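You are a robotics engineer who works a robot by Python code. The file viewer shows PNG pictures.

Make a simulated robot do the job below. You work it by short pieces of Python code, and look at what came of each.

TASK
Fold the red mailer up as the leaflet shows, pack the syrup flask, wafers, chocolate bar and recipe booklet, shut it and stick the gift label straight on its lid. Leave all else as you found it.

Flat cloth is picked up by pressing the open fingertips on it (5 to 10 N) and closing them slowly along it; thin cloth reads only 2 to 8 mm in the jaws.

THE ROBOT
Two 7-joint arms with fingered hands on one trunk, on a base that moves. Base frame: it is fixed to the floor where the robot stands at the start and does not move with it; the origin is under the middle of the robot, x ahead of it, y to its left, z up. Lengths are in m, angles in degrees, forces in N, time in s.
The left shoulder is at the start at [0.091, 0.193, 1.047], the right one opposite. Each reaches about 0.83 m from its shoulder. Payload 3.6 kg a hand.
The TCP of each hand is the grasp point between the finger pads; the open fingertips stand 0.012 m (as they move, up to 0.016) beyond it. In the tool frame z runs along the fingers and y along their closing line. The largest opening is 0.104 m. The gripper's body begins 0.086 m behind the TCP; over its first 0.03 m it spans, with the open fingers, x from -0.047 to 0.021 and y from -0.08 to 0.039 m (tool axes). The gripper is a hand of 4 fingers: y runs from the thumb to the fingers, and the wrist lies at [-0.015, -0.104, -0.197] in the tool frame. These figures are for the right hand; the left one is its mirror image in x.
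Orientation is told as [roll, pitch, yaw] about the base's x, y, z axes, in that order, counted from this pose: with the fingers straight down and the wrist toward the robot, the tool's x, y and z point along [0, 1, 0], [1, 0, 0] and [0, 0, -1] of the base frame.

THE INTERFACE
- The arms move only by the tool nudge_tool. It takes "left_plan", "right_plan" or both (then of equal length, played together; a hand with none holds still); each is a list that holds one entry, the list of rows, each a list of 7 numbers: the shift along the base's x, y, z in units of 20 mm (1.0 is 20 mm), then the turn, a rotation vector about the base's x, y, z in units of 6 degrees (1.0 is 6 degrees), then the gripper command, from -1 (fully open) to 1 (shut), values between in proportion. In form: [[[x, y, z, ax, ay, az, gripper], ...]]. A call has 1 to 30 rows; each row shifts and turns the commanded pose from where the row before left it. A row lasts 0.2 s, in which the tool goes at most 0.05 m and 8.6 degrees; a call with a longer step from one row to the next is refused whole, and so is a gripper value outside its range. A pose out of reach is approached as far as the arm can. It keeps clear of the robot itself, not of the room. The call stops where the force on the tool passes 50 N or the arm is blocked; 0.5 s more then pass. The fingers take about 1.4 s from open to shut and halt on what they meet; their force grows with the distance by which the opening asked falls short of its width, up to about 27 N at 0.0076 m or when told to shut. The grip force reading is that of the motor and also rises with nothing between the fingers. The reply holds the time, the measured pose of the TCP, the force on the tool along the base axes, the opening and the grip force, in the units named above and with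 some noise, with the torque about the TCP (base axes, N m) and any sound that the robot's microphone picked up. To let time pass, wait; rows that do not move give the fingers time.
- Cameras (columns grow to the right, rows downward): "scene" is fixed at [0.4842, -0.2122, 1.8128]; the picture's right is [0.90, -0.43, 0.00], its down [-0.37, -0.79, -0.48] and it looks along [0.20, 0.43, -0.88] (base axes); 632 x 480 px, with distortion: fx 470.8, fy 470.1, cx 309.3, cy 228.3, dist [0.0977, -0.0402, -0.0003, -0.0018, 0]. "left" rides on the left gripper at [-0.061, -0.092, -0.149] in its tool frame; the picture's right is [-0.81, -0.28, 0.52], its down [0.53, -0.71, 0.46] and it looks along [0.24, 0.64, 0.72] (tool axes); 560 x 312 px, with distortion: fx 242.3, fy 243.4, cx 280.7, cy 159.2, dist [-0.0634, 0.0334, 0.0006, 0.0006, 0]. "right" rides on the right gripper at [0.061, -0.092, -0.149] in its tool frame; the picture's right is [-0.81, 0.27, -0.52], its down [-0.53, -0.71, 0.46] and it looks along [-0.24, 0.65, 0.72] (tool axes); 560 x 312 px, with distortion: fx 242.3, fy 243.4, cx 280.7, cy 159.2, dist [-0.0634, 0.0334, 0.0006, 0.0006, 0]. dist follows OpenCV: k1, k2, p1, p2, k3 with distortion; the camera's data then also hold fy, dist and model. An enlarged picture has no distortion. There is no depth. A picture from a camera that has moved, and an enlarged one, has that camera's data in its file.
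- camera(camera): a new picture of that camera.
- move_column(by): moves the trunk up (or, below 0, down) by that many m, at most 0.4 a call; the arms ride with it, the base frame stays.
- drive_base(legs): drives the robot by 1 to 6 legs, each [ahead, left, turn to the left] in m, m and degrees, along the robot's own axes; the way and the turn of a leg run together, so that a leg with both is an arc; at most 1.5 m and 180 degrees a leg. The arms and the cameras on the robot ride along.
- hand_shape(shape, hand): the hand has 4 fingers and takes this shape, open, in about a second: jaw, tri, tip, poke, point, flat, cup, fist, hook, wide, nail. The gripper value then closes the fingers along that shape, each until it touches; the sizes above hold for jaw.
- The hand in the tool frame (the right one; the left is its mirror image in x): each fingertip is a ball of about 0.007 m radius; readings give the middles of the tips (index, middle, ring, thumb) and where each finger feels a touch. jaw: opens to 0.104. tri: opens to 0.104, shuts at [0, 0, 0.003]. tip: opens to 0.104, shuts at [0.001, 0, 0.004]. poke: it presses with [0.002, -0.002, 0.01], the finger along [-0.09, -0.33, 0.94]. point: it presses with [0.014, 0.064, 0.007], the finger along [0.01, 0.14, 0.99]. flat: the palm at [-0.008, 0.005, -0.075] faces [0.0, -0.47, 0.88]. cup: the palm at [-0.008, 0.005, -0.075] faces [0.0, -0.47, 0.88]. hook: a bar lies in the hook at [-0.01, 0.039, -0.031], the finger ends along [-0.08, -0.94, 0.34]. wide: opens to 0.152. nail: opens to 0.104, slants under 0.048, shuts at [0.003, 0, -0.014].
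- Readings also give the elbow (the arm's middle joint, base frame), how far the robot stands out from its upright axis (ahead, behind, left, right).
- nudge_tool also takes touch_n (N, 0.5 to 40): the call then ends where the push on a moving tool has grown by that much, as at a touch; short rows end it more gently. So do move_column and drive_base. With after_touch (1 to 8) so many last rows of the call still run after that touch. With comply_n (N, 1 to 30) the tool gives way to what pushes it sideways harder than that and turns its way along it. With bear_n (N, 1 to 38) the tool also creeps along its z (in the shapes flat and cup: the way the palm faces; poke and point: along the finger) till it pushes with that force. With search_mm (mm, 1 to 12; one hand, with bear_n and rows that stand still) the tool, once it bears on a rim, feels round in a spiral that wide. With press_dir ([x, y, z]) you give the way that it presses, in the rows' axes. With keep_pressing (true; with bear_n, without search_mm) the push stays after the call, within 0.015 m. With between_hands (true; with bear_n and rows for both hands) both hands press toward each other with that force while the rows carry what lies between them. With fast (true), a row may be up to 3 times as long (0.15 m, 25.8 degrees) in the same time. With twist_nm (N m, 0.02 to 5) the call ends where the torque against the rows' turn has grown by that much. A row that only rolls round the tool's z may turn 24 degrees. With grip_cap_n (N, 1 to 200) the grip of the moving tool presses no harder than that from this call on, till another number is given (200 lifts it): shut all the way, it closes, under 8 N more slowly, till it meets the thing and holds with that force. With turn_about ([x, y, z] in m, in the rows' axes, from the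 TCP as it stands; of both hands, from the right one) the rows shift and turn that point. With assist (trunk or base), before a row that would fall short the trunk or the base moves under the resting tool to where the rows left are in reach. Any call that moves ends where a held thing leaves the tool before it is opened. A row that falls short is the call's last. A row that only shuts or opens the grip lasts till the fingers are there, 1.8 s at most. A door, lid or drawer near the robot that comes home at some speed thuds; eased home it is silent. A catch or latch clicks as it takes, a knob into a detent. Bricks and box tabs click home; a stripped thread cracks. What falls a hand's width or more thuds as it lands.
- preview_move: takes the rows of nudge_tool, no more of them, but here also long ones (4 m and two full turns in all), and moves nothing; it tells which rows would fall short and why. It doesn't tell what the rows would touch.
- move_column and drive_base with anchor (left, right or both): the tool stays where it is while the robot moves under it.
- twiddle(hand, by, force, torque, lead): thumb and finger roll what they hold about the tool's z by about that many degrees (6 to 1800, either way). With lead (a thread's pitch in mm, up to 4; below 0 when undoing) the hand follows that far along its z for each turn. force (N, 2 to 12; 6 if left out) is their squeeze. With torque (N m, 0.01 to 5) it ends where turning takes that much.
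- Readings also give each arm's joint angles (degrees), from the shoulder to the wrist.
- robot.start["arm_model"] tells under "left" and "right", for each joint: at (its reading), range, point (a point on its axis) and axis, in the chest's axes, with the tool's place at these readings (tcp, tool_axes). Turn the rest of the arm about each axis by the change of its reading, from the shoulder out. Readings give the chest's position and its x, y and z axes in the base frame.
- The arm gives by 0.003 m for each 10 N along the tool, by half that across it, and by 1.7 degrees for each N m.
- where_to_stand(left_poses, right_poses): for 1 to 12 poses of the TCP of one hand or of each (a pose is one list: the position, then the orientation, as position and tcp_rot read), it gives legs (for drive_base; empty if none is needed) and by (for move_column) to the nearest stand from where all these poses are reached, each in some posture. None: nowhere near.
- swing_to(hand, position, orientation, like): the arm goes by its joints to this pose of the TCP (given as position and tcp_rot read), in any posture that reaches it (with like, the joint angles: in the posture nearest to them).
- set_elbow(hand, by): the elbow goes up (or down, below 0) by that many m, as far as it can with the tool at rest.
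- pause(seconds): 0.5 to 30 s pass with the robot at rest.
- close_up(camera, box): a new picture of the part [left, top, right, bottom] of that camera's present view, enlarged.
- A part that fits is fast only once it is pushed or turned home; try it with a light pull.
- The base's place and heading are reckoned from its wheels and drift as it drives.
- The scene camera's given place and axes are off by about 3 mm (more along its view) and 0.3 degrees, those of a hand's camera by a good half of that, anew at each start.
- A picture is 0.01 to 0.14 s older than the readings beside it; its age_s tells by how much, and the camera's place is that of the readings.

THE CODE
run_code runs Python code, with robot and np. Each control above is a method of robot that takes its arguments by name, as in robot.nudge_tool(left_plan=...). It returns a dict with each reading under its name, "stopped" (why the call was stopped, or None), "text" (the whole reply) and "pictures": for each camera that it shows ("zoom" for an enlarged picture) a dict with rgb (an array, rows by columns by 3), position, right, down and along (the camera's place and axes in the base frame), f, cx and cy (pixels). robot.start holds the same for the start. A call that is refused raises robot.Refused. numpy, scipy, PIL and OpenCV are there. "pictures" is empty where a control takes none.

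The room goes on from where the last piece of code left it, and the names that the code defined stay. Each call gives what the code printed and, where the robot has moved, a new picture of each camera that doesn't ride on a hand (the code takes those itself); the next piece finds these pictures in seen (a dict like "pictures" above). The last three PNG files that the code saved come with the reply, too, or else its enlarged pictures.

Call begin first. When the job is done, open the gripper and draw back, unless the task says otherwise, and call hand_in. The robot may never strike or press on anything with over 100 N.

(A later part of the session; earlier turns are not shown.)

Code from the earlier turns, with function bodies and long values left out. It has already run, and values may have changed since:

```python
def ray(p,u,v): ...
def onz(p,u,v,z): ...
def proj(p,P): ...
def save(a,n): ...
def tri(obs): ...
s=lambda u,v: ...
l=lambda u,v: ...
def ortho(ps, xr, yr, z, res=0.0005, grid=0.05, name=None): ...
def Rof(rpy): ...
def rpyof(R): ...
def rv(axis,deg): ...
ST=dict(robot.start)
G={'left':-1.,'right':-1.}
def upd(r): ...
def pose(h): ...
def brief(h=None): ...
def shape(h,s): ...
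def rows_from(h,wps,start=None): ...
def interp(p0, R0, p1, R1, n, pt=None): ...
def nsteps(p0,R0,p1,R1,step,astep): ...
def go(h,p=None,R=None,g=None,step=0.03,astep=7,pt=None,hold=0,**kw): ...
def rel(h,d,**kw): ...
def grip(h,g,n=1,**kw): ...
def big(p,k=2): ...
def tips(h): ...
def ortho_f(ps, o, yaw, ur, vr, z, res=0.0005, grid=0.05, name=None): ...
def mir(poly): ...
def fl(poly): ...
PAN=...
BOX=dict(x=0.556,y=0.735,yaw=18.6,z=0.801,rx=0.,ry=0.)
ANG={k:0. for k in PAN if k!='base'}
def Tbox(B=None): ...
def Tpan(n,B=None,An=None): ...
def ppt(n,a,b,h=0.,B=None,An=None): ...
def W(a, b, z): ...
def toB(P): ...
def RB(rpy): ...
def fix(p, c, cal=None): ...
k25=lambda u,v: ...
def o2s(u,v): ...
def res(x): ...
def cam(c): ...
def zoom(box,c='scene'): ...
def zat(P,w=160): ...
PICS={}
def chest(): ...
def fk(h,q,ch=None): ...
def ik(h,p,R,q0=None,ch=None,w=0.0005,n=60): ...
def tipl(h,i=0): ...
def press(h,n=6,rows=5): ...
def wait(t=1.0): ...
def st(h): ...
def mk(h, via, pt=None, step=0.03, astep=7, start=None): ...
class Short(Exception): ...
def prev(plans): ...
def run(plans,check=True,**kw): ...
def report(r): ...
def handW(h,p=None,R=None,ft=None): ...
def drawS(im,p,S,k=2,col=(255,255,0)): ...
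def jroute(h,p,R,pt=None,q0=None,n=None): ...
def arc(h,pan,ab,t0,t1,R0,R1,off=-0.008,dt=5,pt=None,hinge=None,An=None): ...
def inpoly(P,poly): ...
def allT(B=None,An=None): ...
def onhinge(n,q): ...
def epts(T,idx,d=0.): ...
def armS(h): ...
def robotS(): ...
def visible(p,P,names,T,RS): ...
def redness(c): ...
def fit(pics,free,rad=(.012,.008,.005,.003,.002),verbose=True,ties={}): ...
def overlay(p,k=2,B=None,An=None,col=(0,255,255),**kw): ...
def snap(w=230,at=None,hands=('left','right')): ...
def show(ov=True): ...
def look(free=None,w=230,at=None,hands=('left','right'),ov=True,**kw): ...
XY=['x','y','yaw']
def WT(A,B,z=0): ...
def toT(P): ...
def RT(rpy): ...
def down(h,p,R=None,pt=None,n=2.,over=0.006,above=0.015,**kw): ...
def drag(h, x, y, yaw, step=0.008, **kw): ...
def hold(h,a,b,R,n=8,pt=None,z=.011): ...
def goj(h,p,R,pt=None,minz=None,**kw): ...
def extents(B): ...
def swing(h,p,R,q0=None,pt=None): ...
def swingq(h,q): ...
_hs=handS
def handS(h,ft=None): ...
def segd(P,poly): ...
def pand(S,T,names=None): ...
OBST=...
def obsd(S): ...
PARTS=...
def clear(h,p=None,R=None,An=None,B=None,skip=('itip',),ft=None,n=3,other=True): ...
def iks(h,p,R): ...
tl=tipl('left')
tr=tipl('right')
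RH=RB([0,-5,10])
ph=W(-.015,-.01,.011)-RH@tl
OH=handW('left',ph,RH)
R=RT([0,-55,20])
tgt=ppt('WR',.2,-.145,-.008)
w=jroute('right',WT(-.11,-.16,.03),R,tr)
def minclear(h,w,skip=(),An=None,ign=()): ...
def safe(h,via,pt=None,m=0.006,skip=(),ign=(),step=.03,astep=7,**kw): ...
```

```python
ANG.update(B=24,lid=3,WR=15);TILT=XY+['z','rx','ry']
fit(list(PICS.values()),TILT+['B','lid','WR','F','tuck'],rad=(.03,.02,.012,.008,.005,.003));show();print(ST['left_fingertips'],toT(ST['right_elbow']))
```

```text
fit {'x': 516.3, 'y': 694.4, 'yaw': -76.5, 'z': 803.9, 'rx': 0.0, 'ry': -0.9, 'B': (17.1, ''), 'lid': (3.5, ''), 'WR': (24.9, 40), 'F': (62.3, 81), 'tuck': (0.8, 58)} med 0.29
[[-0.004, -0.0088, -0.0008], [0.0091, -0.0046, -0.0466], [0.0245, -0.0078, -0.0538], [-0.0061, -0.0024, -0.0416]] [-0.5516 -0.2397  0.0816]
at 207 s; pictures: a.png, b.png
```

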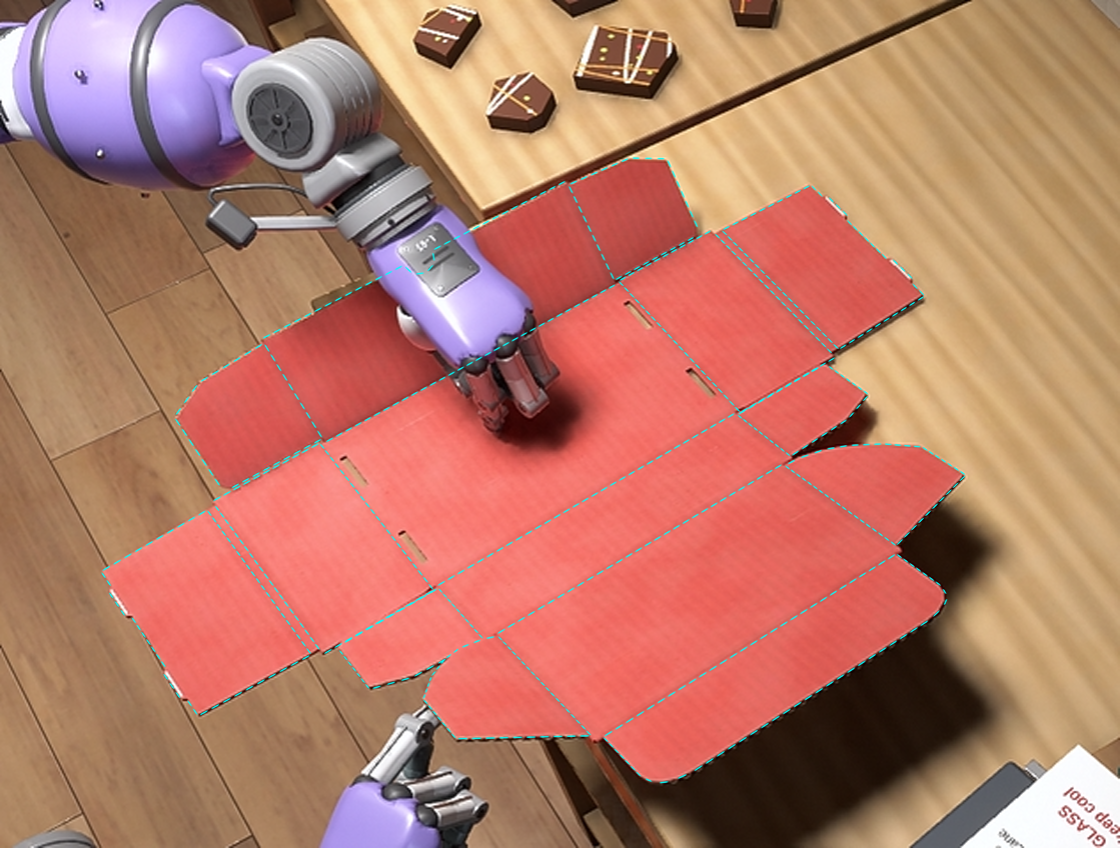

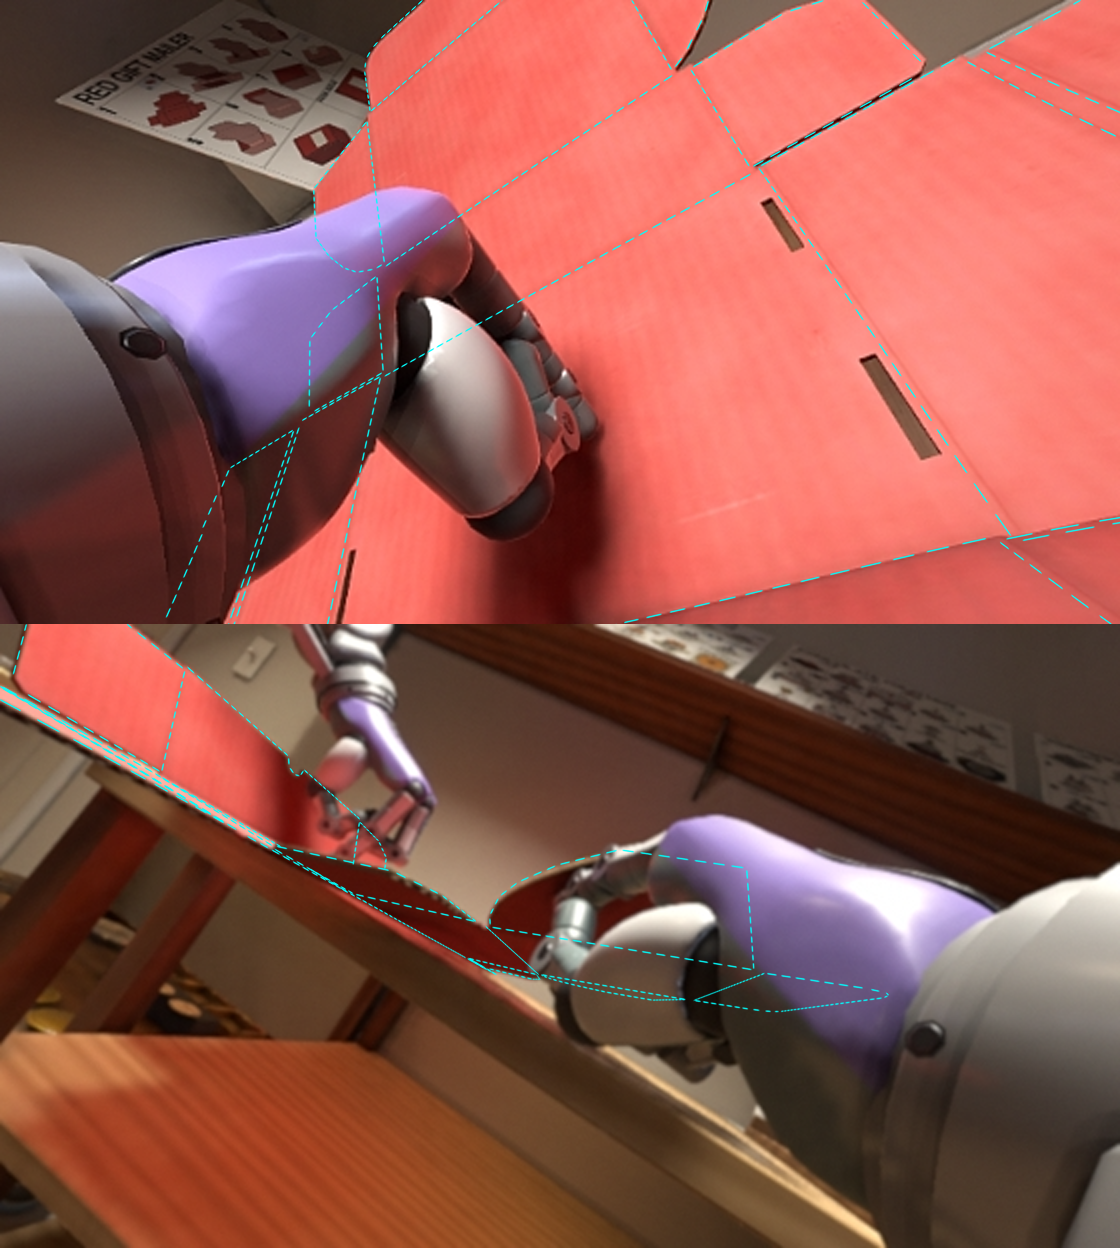

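```python
R=RT([0,-60,28]);tgt=ppt('lid',.185,-.092,-.008)
w=mk('right',[(tgt,R)],tr,.006,3);print(minclear('right',w,('itip','i')))
run({'right':w},touch_n=5);st('right');st('left')
snap(280);ANG['WR']=15;fit(list(PICS.values()),TILT+['B','lid','WR','F','tuck'],rad=(.02,.012,.008,.005,.003))
BOX.update(z=.801,rx=0,ry=0)
w=arc('right','lid',(.18,-.09),ANG['B']+3,58,R,RT([0,-55,35]),hinge='B',dt=3,pt=tr)
run({'right':w},touch_n=6);wait(1);st('right');st('left')
ANG.update(B=56,lid=3,WR=8);look(TILT+['B','lid','WR','F','tuck'],w=280,rad=(.03,.02,.012,.008,.005,.003))
```

```text
(0.0135, 'table', 'r', 10, 11)
R tip [ 0.1818 -0.0941  0.0311] rB [  1. -60. 113.] F_B [ 0.86 -1.54 -2.4 ] q [  10.   13.   11.  102.  126.  -39. -109.] touch [[0.019, 0.068, -0.0032], None, None, None]
L tip [-0.014  -0.0176  0.01  ] rB [ 0. -8.  9.] F_B [-0.83  0.82  6.9 ] q [ 85.  32. -62.  84.  87. -56. -40.] touch [[-0.0057, -0.0047, 0.0078], None, None, None]
fit {'x': 521.4, 'y': 697.0, 'yaw': -72.5, 'z': 811.4, 'rx': 4.3, 'ry': -2.1, 'B': (14.0, ''), 'lid': (2.9, ''), 'WR': (49.1, 29), 'F': (63.8, 79), 'tuck': (3.8, 28)} med 0.62
R tip [ 0.1375 -0.0901  0.0864] rB [ -1. -55. 117.] F_B [ 1.44 -1.4  -2.6 ] q [ 13.  30.  -1. 113. 117. -23. -88.] touch [[0.018, 0.0677, 0.005], None, None, None]
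L tip [-0.0174 -0.024   0.0125] rB [ 0. -8.  5.] F_B [-0.94  3.34  6.7 ] q [ 85.  32. -62.  84.  87. -56. -41.] touch [[-0.0066, -0.0063, 0.0067], None, None, None]
fit {'x': 524.1, 'y': 712.0, 'yaw': -63.3, 'z': 802.1, 'rx': 0.1, 'ry': -0.0, 'B': (57.2, 71), 'lid': (3.8, ''), 'WR': (-10.8, 31), 'F': (61.6, 89), 'tuck': (-2.2, 62)} med 0.39
at 216 s; pictures: scene, a.png, b.png
```

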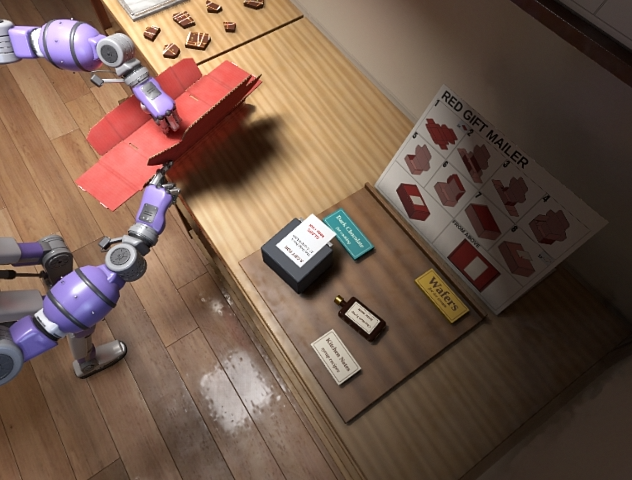

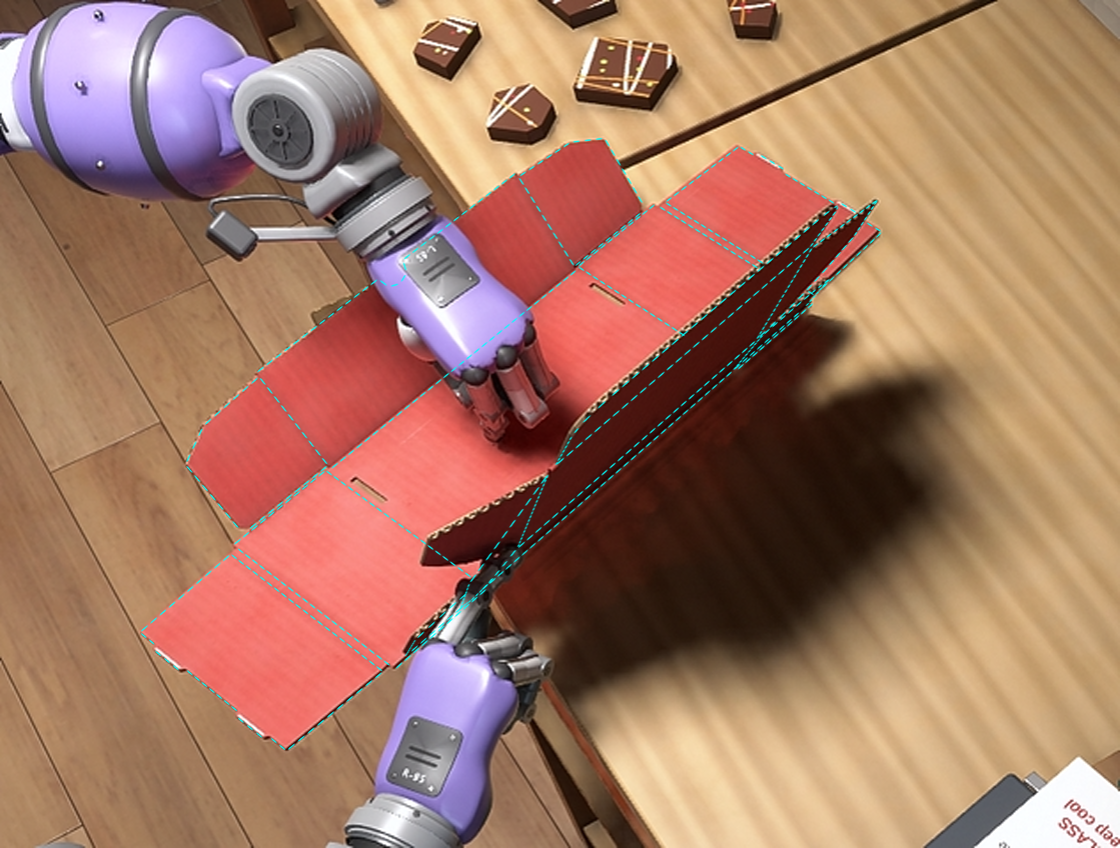

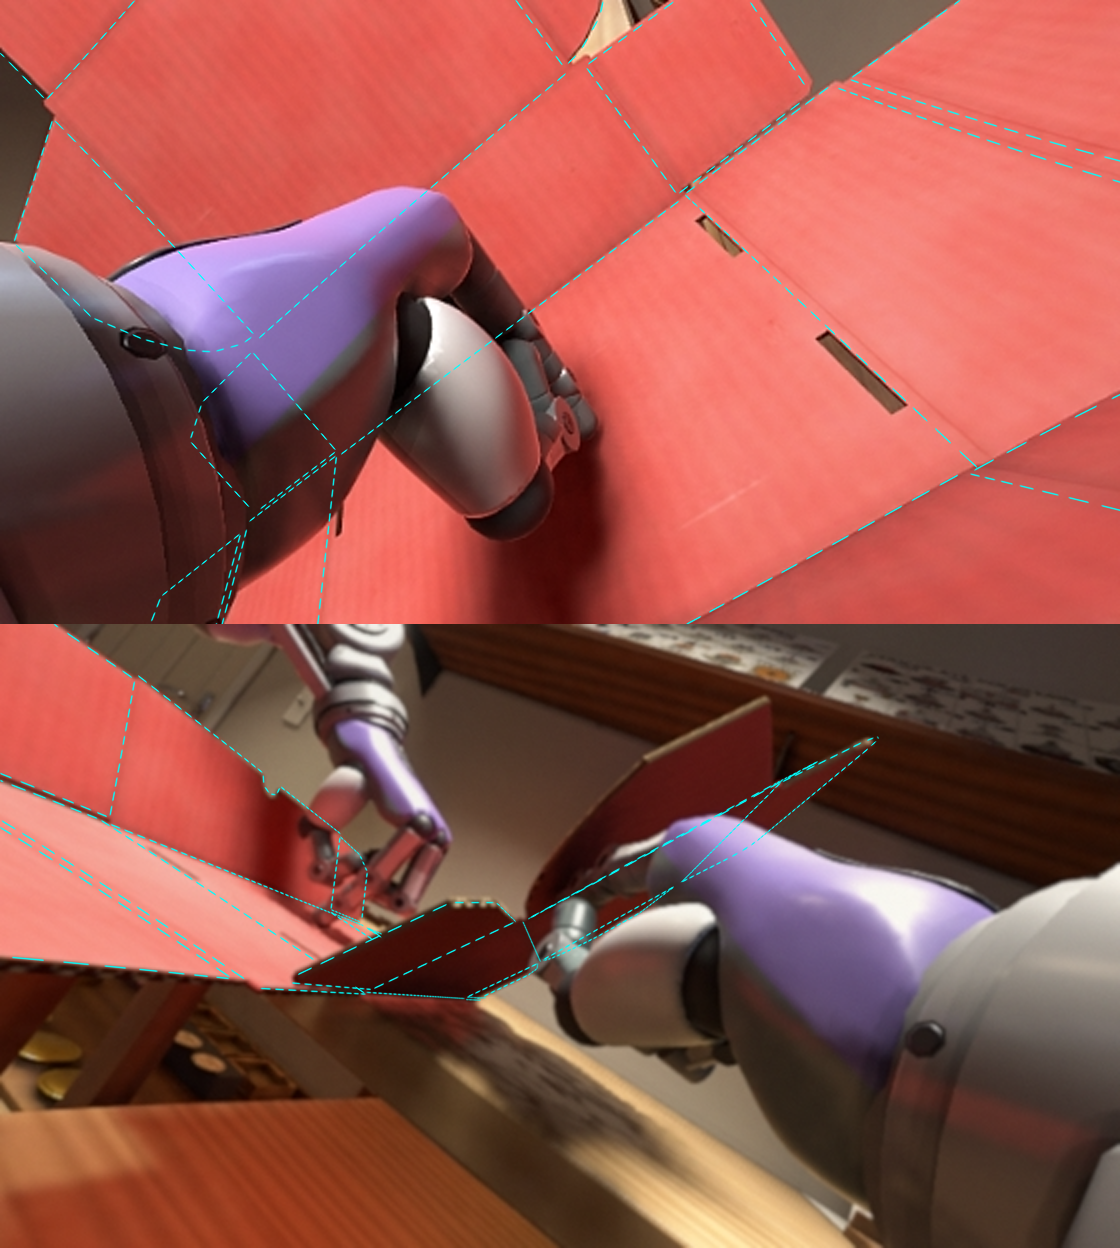

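```python
ANG['WR']=25;R=pose('right')[1]
w=arc('right','lid',(.18,-.088),56,33,R,R,hinge='B',dt=4,pt=tr,off=-.009)
run({'right':w});wait(1);st('right');st('left')
ANG.update(B=34,lid=0);snap(280);fit(list(PICS.values()),TILT+['B','lid','WR','F','tuck'],rad=(.03,.02,.012,.008,.005,.003))
rel('left',[0,0,.05],step=.01);shape('left','jaw');grip('left',1.0,grip_cap_n=200);wait(1);print(ST['left_fingertips']);st('right')
look(TILT+['B','lid','WR','F','tuck'],w=280,rad=(.02,.012,.008,.005,.003))
```

```text
R tip [ 0.166  -0.088   0.0513] rB [ -0. -55. 108.] F_B [-0.14 -0.49  0.1 ] q [ 22.  26.   1.  99. 121. -32. -95.] touch [[0.0175, 0.0643, -0.0237], None, None, None]
L tip [-0.0057 -0.0291  0.012 ] rB [ 0. -8. -4.] F_B [-1.12  0.67  7.2 ] q [ 85.  32. -62.  84.  87. -56. -40.] touch [[-0.008, -0.0065, 0.0089], None, None, None]
fit {'x': 523.9, 'y': 712.3, 'yaw': -63.3, 'z': 801.9, 'rx': -0.1, 'ry': 0.6, 'B': (38.1, 64), 'lid': (-1.1, ''), 'WR': (11.9, 51), 'F': (63.2, 70), 'tuck': (1.9, 59)} med 0.3
[[-0.0071, 0.0029, 0.004], [0.0102, 0.0016, 0.0036], [0.0271, 0.004, -0.001], [0.0005, 0.0001, -0.0003]]
R tip [ 0.1658 -0.0872  0.0513] rB [ -0. -55. 108.] F_B [0.81 0.04 0.7 ] q [ 22.  26.   1.  99. 121. -32. -95.] touch [[0.0172, 0.0646, -0.0309], None, None, None]
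fit {'x': 522.0, 'y': 719.5, 'yaw': -65.7, 'z': 802.8, 'rx': -0.1, 'ry': -0.0, 'B': (33.9, 72), 'lid': (-1.3, ''), 'WR': (11.7, 60), 'F': (62.6, 72), 'tuck': (2.1, 66)} med 0.26
at 226 s; pictures: scene, a.png, b.png
```

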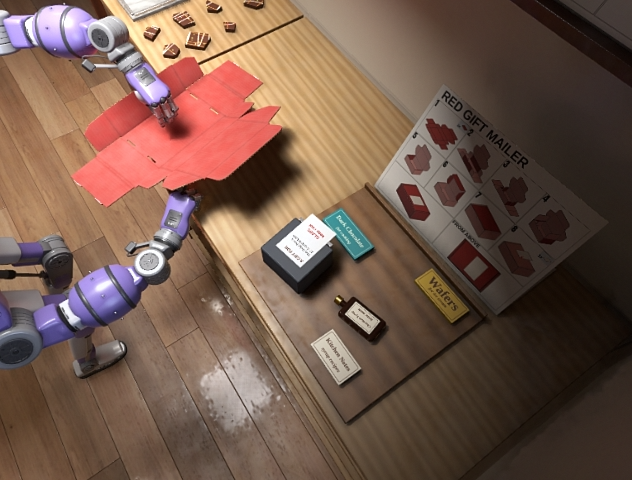

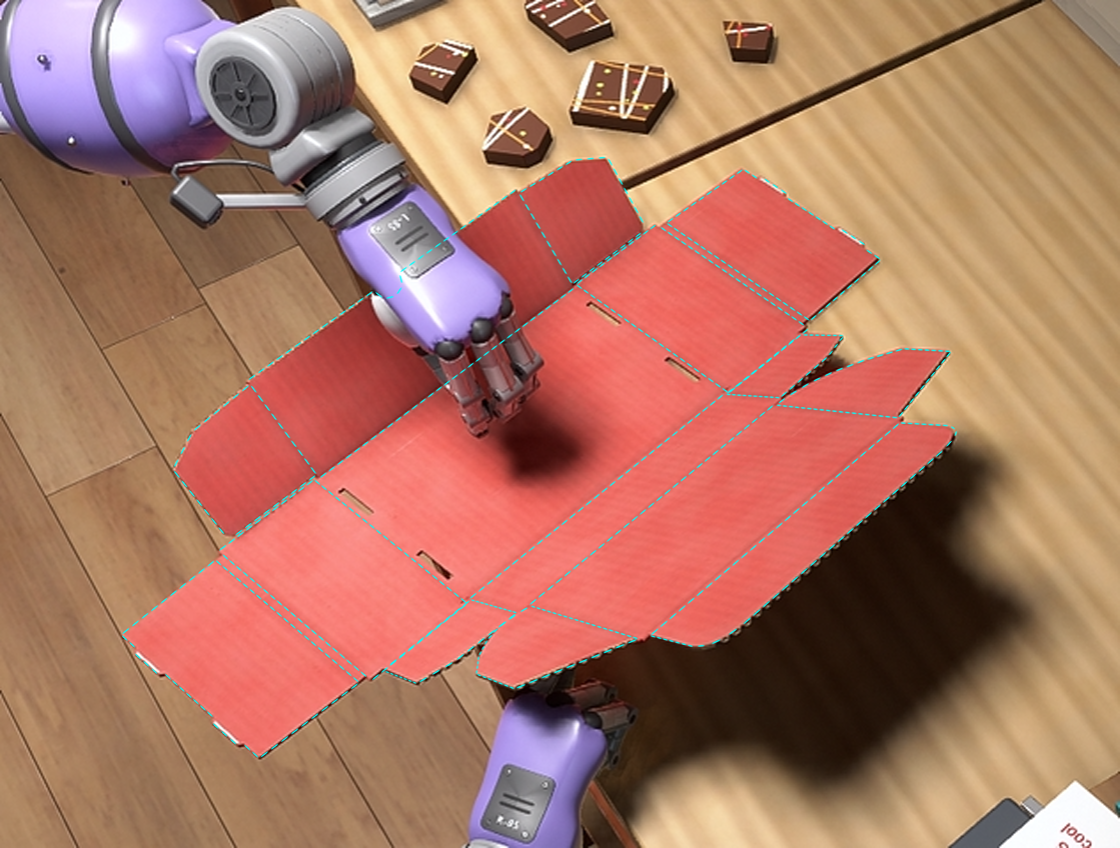

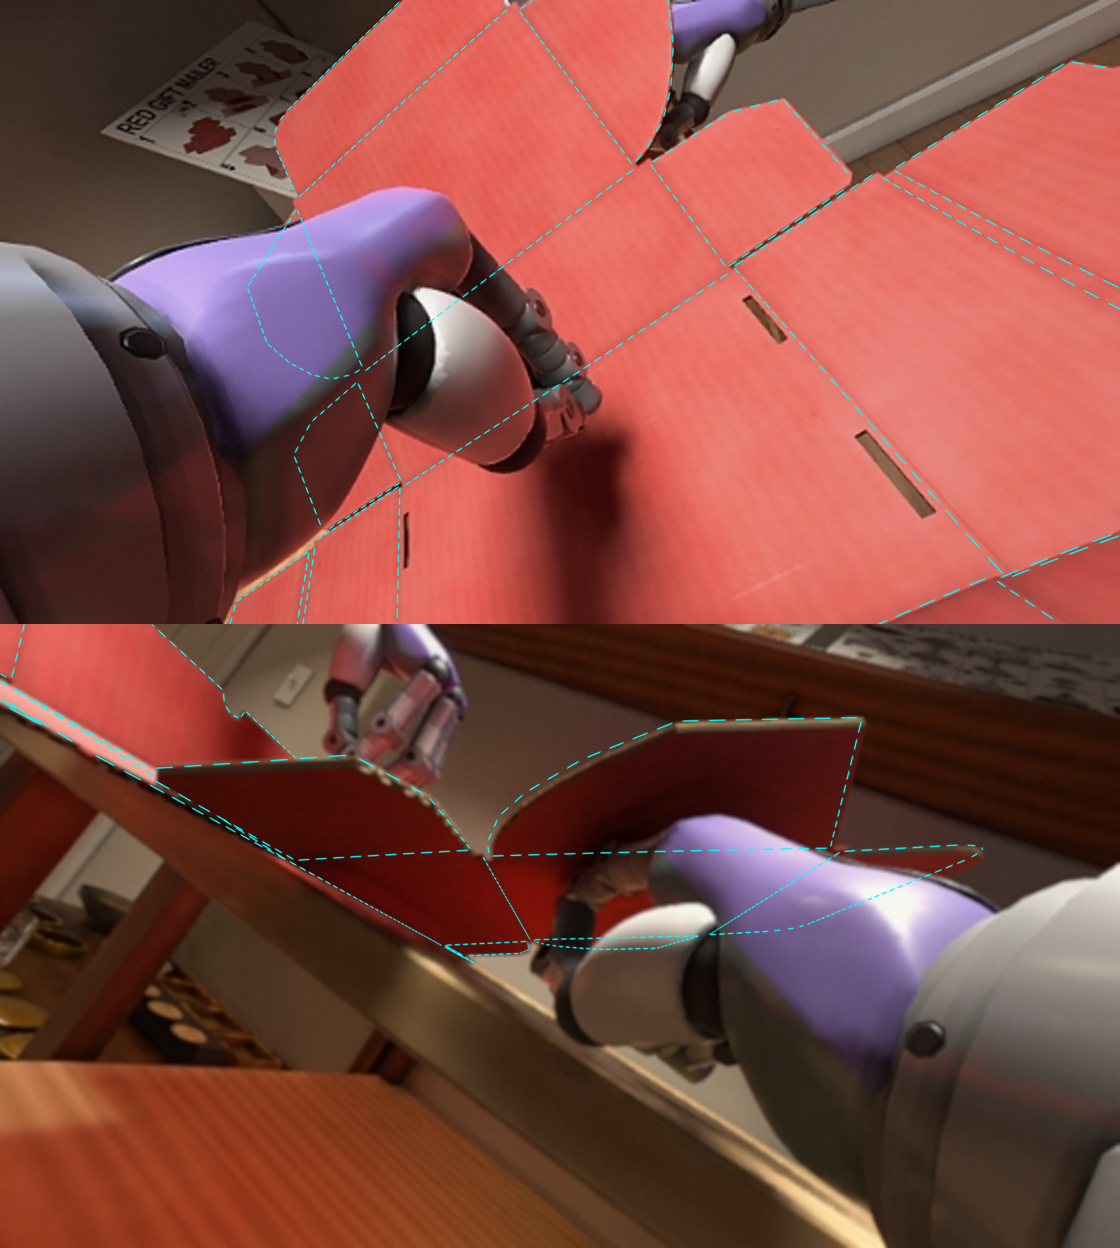

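```python
BOX.update(z=.801,rx=0,ry=0)
hold('left',-.008,-.05,RB([0,-5,5]),n=12,pt=np.array([0,0,.003]),z=.0115)
print(ST['left_fingertips'],ST['left_touch'])
FB=TILT+['B','lid','WR','F','tuck']
def flat():
    BOX.update(z=.801,rx=0,ry=0)
R1_=RB([0,-58,118])
w=mk('right',[(ppt('lid',.18,-.07,-.009),R1_)],tr,.006,3);print(minclear('right',w,('itip','i')));run({'right':w},touch_n=5)
for t1,R2_ in((65,RB([0,-55,125])),(92,RB([0,-50,130]))):
    flat();w=arc('right','lid',(.18,-.07),ANG['B'],t1,pose('right')[1],R2_,hinge='B',dt=3,pt=tr,An=dict(ANG,lid=3))
    run({'right':w},touch_n=6);wait(1);st('right');st('left')
    ANG.update(B=t1,lid=3,WR=12);snap(280,at=W(0.04,0,.1));fit(list(PICS.values()),FB,rad=(.03,.02,.012,.008,.005,.003))
show()
```

```text
STOPPED: stopped in row 8 (left hand): the force on the tool changed by as much as was asked; the commanded p
L tip [-0.006  -0.0572  0.0104] rB [-0. -5.  5.] F_B [-1.96 -2.63 12.6 ] q [ 84.  37. -64.  95.  78. -55. -24.] touch None
[[-0.0054, 0.001, 0.0028], [0.0113, 0.0013, 0.0038], [0.0271, 0.004, -0.001], [0.002, 0.0002, 0.0004]] [[-0.008, -0.0065, 0.0089], None, None, None]
(-0.0015, 'table', 'th', 3, 4)
R tip [ 0.126  -0.0696  0.0898] rB [ -0. -55. 125.] F_B [ 1.42 -0.75 -2.  ] q [ 32.  32.  -8.  97. 120. -40. -86.] touch [[0.018, 0.0696, 0.0045], None, None, None]
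L tip [-0.0058 -0.0569  0.0104] rB [-0. -5.  5.] F_B [-0.32 -3.37 12.5 ] q [ 84.  37. -64.  95.  78. -55. -24.] touch None
fit {'x': 521.5, 'y': 721.2, 'yaw': -65.8, 'z': 801.2, 'rx': -0.1, 'ry': 0.5, 'B': (64.3, 67), 'lid': (1.9, ''), 'WR': (11.6, 46), 'F': (62.4, 62), 'tuck': (-1.1, 63)} med 0.3
R tip [ 0.0801 -0.0712  0.1058] rB [  0. -50. 130.] F_B [ 0.52 -0.56  1.2 ] q [ 36.  37. -16. 104. 112. -35. -73.] touch [[0.0183, 0.0687, 0.0054], None, None, None]
L tip [-0.0038 -0.057   0.0104] rB [-0. -5.  5.] F_B [-1.18 -1.66 12.4 ] q [ 84.  37. -64.  95.  78. -55. -24.] touch None
fit {'x': 521.8, 'y': 721.3, 'yaw': -66.0, 'z': 801.7, 'rx': -0.1, 'ry': 0.4, 'B': (93.7, 63), 'lid': (0.8, ''), 'WR': (9.8, 45), 'F': (64.7, 34), 'tuck': (-0.8, 63)} med 0.28
at 241 s; pictures: scene, a.png, b.png
```

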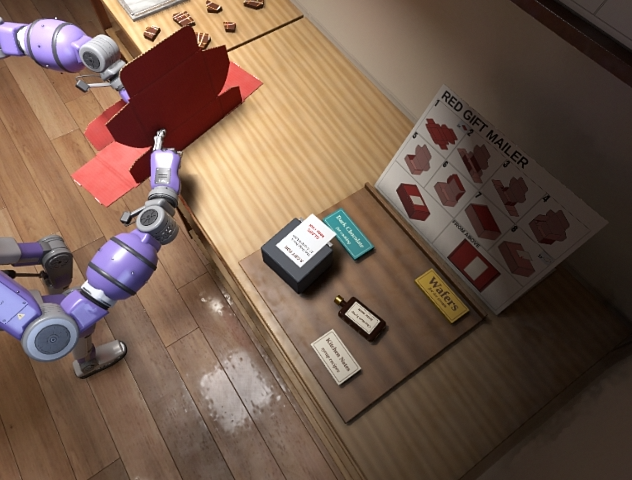

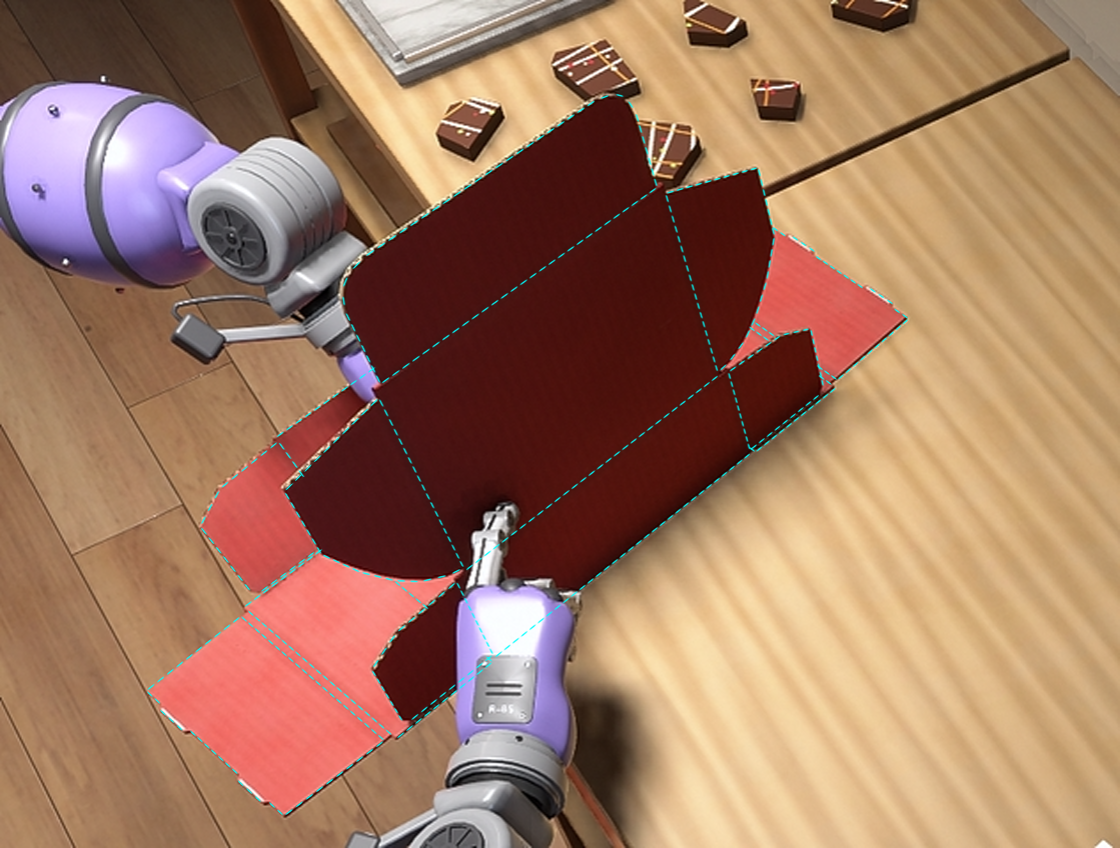

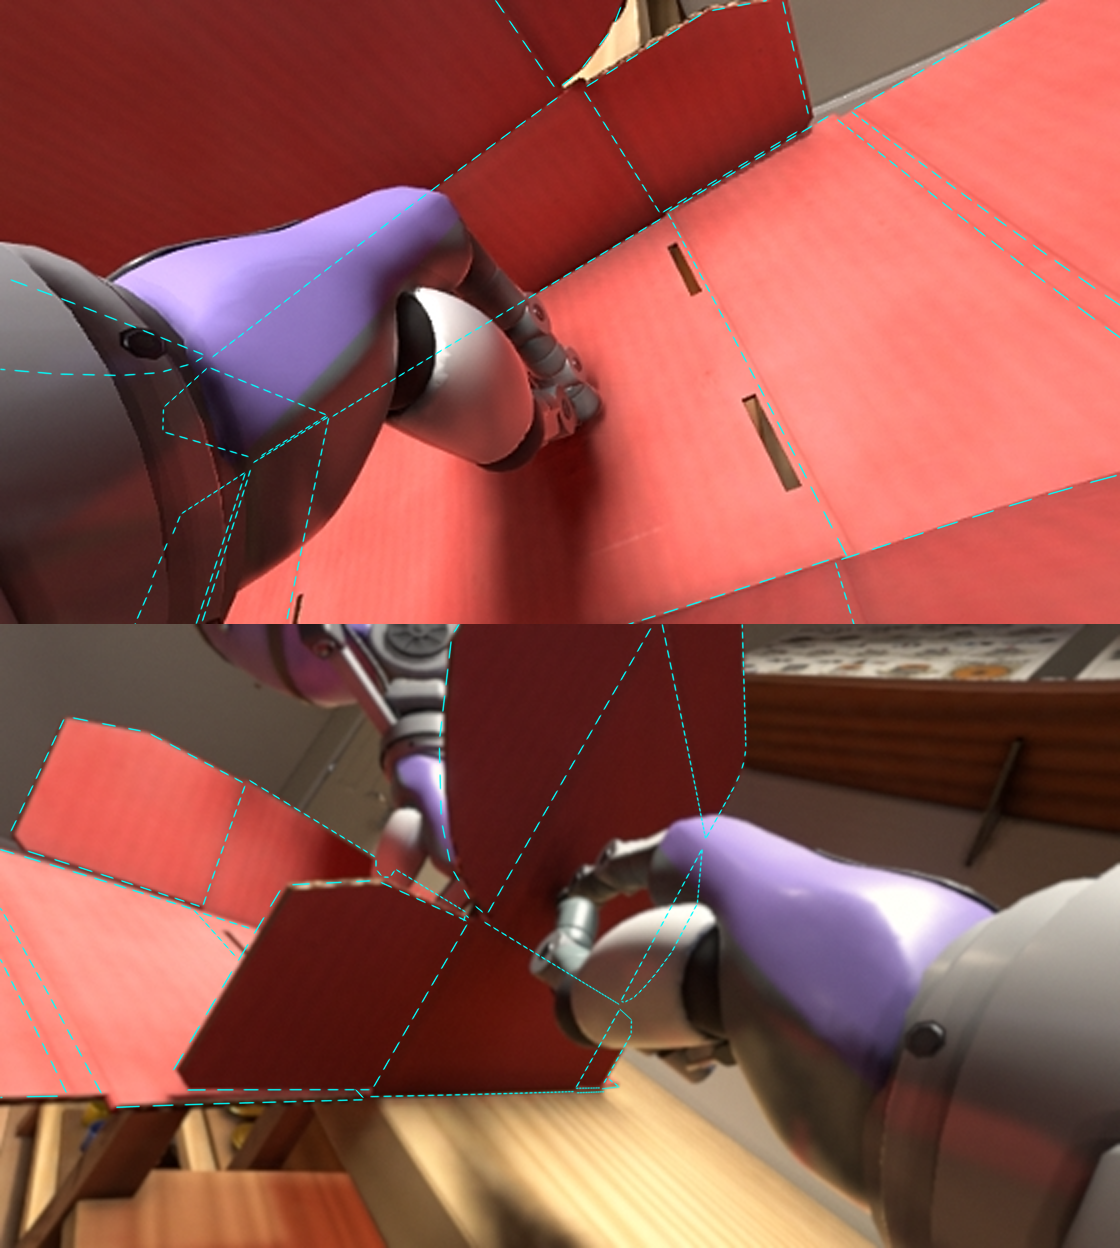

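```python
flat()
for b in(110,116,120,124): print(b,clear('left',An=dict(ANG,B=b,lid=0),skip=('itip','mtip','rtip','ttip','i','m','r'),other=False))
R=RB([0,-45,132])
w=mk('right',[(ppt('lid',.18,-.07,-.009,An=dict(ANG,B=80)),None),(ppt('B',.146,-.06,-.009,An=dict(ANG,B=80)),R)],tr,.008,3);print(minclear('right',w,('itip','i'),An=dict(ANG,B=80)))
run({'right':w},touch_n=5)
w=arc('right','B',(.146,-.06),80,119,R,RB([0,-40,135]),dt=3,pt=tr)
print(minclear('right',w[-1:],('itip','i'),An=dict(ANG,B=119)))
run({'right':w},touch_n=6);wait(1);st('right');st('left')
ANG.update(B=119,lid=-2);look(FB,280,at=W(0.04,0,.1),rad=(.03,.02,.012,.008,.005,.003))
```

```text
110 lid/palm:14 B/palm:27 base/th:29
116 lid/palm:2 B/palm:22 base/th:29
120 lid/palm:-6 B/palm:19 base/th:29
124 lid/palm:-14 tuck/wrist:10 B/palm:18
(0.0086, 'lid', 'ttip', 0, 7)
STOPPED: stopped in row 7 (right hand): the force on the tool changed by as much as was asked; the commanded 
(0.022, 'B', 'ttip', 0, 1)
STOPPED: stopped in row 11 (right hand): the force on the tool changed by as much as was asked; the commanded
R tip [ 0.067  -0.0613  0.0769] rB [  0. -44. 133.] F_B [1.33 0.28 4.3 ] q [ 43.  39. -23. 101. 106. -36. -66.] touch [[0.0178, 0.0658, 0.006], None, None, None]
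L tip [-0.0032 -0.0554  0.0092] rB [ 0. -5.  5.] F_B [-0.42 -0.69  2.5 ] q [ 84.  37. -64.  95.  78. -55. -24.] touch None
fit {'x': 520.9, 'y': 725.8, 'yaw': -65.7, 'z': 801.1, 'rx': -0.1, 'ry': 0.4, 'B': (100.4, 42), 'lid': (-0.2, ''), 'WR': (10.6, 43), 'F': (63.1, 29), 'tuck': (-0.6, 59)} med 0.26
at 248 s; pictures: scene, a.png, b.png
```

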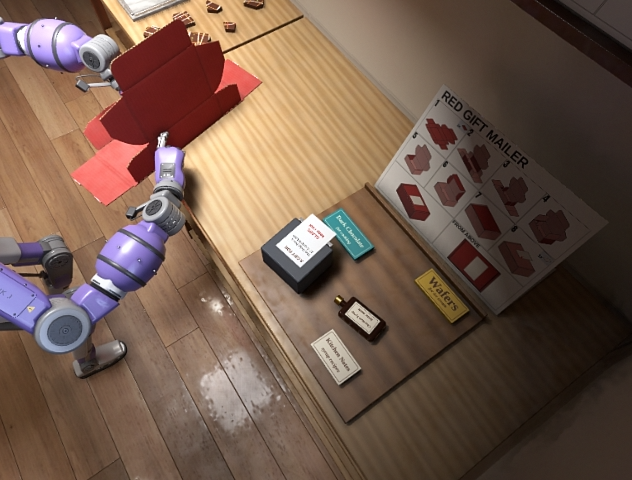

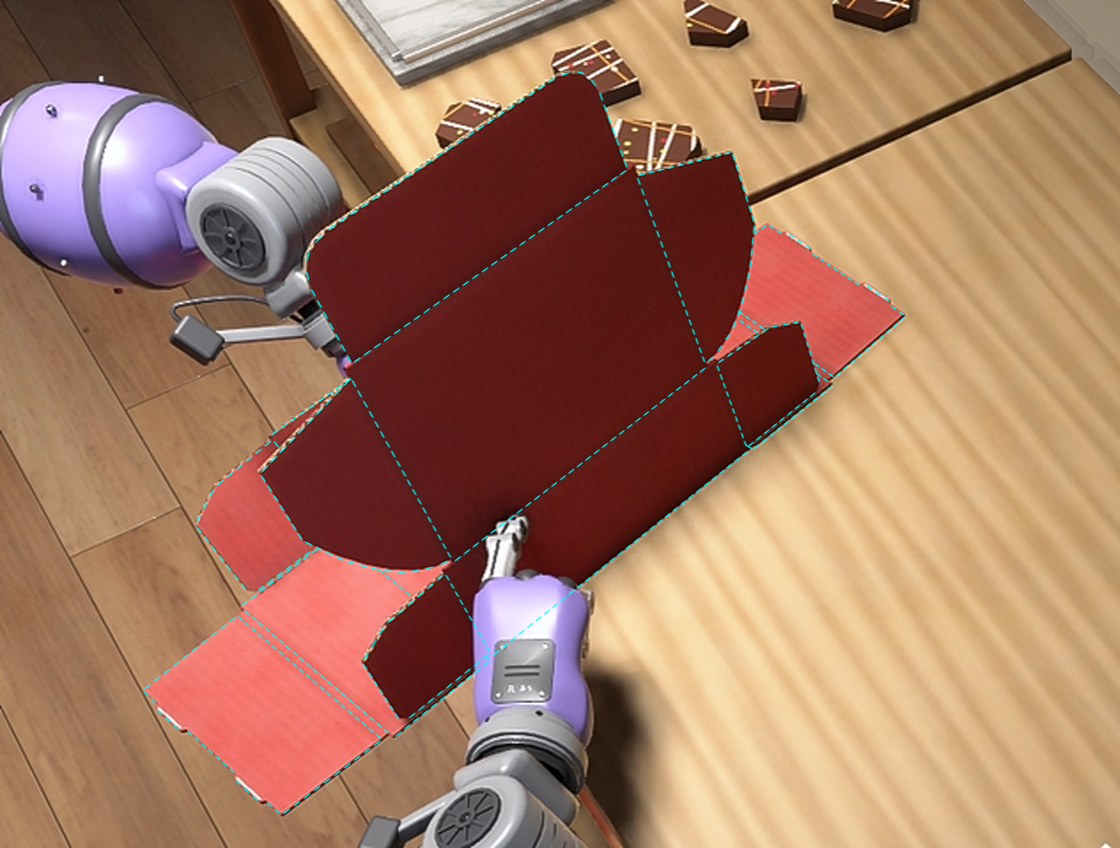

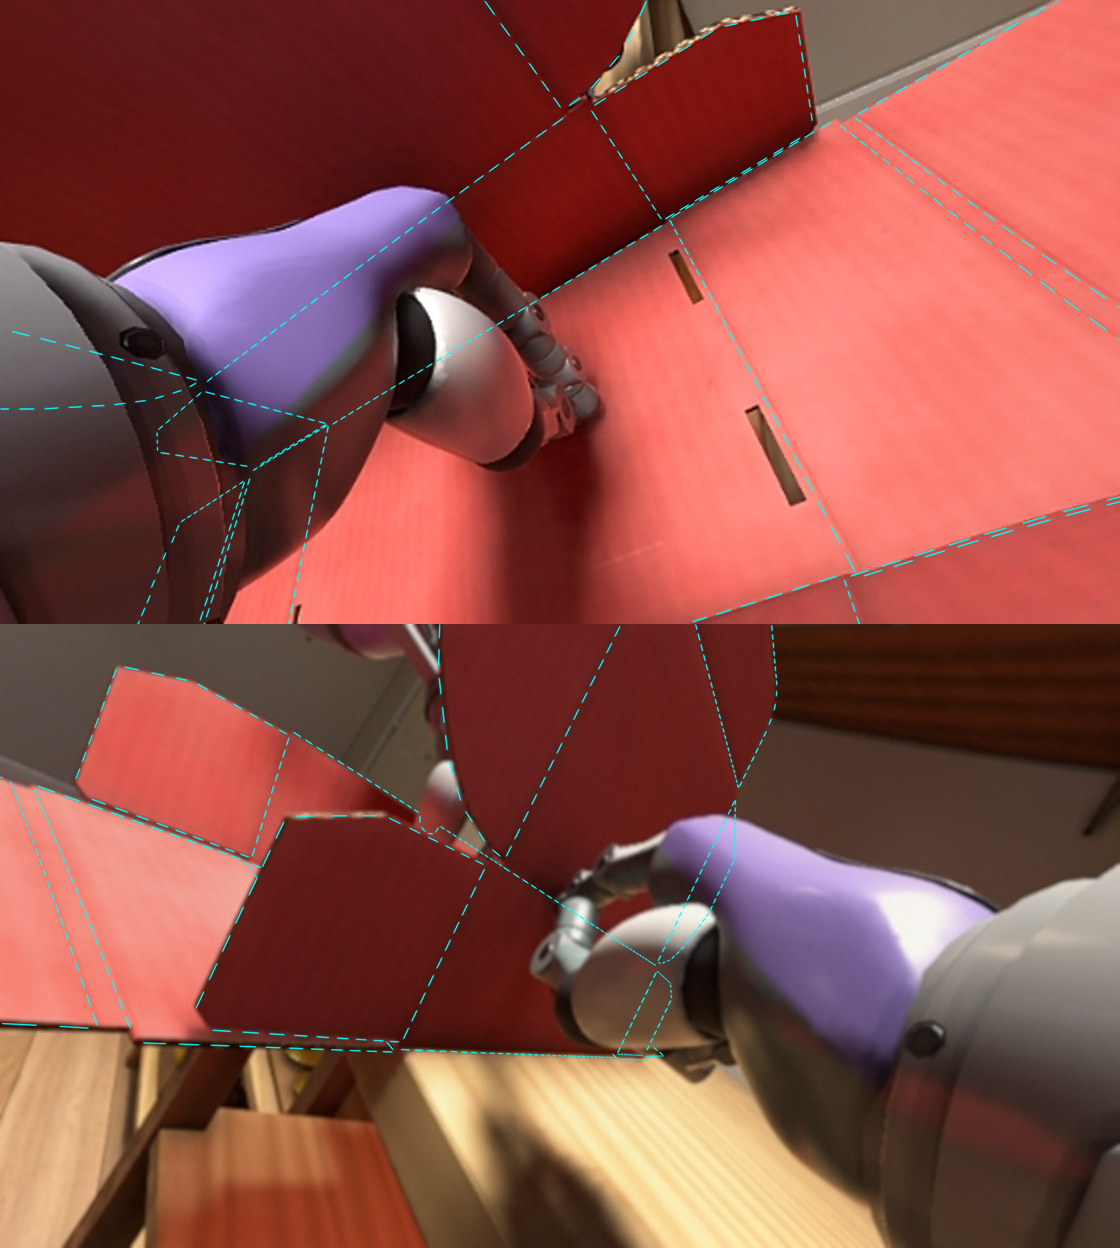

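```python
def bear(h,n,rows=8):
    r=upd(robot.nudge_tool(**{h+'_plan':[[[0,0,0,0,0,0,G[h]]]*rows]},bear_n=n));report(r);st(h)
bear('left',12)
R=RB([0,-45,132])
go('right',ppt('B',.16,-.065,-.012,An=dict(ANG,B=85)),R,pt=tr,step=.005)
go('right',ppt('B',.15,-.065,-.014,An=dict(ANG,B=62)),R,pt=tr,step=.008);wait(1);st('right')
ANG.update(B=72,lid=0);snap(280,at=W(0.04,0,.1));fit(list(PICS.values()),FB,rad=(.03,.02,.012,.008,.005,.003));flat()
w=arc('right','B',(.140,-.06),ANG['B']-8,119,R,RB([0,-40,135]),dt=3,pt=tr)
run({'right':w},touch_n=9);wait(1);st('right');st('left')
ANG.update(B=117,lid=-2);look(FB,280,at=W(0.04,0,.1),rad=(.03,.02,.012,.008,.005,.003))
```

```text
L tip [ 0.0019 -0.0579  0.0107] rB [ 0. -5.  5.] F_B [-1.2  -1.43 12.  ] q [ 84.  37. -64.  95.  78. -54. -24.] touch None
R tip [ 0.1235 -0.0668  0.0596] rB [ -0. -45. 132.] F_B [-0.21 -0.46  0.6 ] q [ 40.  37. -15.  92. 114. -44. -79.] touch None
fit {'x': 521.2, 'y': 725.3, 'yaw': -65.7, 'z': 801.3, 'rx': 0.1, 'ry': 0.7, 'B': (68.5, 52), 'lid': (0.6, ''), 'WR': (11.9, 35), 'F': (62.6, 52), 'tuck': (-1.0, 58)} med 0.33
R tip [ 0.0559 -0.0599  0.0626] rB [  0. -41. 134.] F_B [ 6.32 -0.1   1.6 ] q [ 45.  38. -27. 100. 102. -36. -63.] touch [[0.0176, 0.0677, 0.0052], None, None, None]
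L tip [-0.0001 -0.057   0.0115] rB [ 0. -6.  5.] F_B [-4.   -0.61 11.1 ] q [ 84.  37. -64.  95.  78. -54. -24.] touch [None, [0.01, 0.0398, -0.0787], None, None]
fit {'x': 521.6, 'y': 726.4, 'yaw': -66.0, 'z': 801.6, 'rx': 0.1, 'ry': 0.4, 'B': (116.7, 37), 'lid': (-5.3, ''), 'WR': (10.9, 43), 'F': (63.1, 16), 'tuck': (0.6, 56)} med 0.28
at 260 s; pictures: scene, a.png, b.png
```

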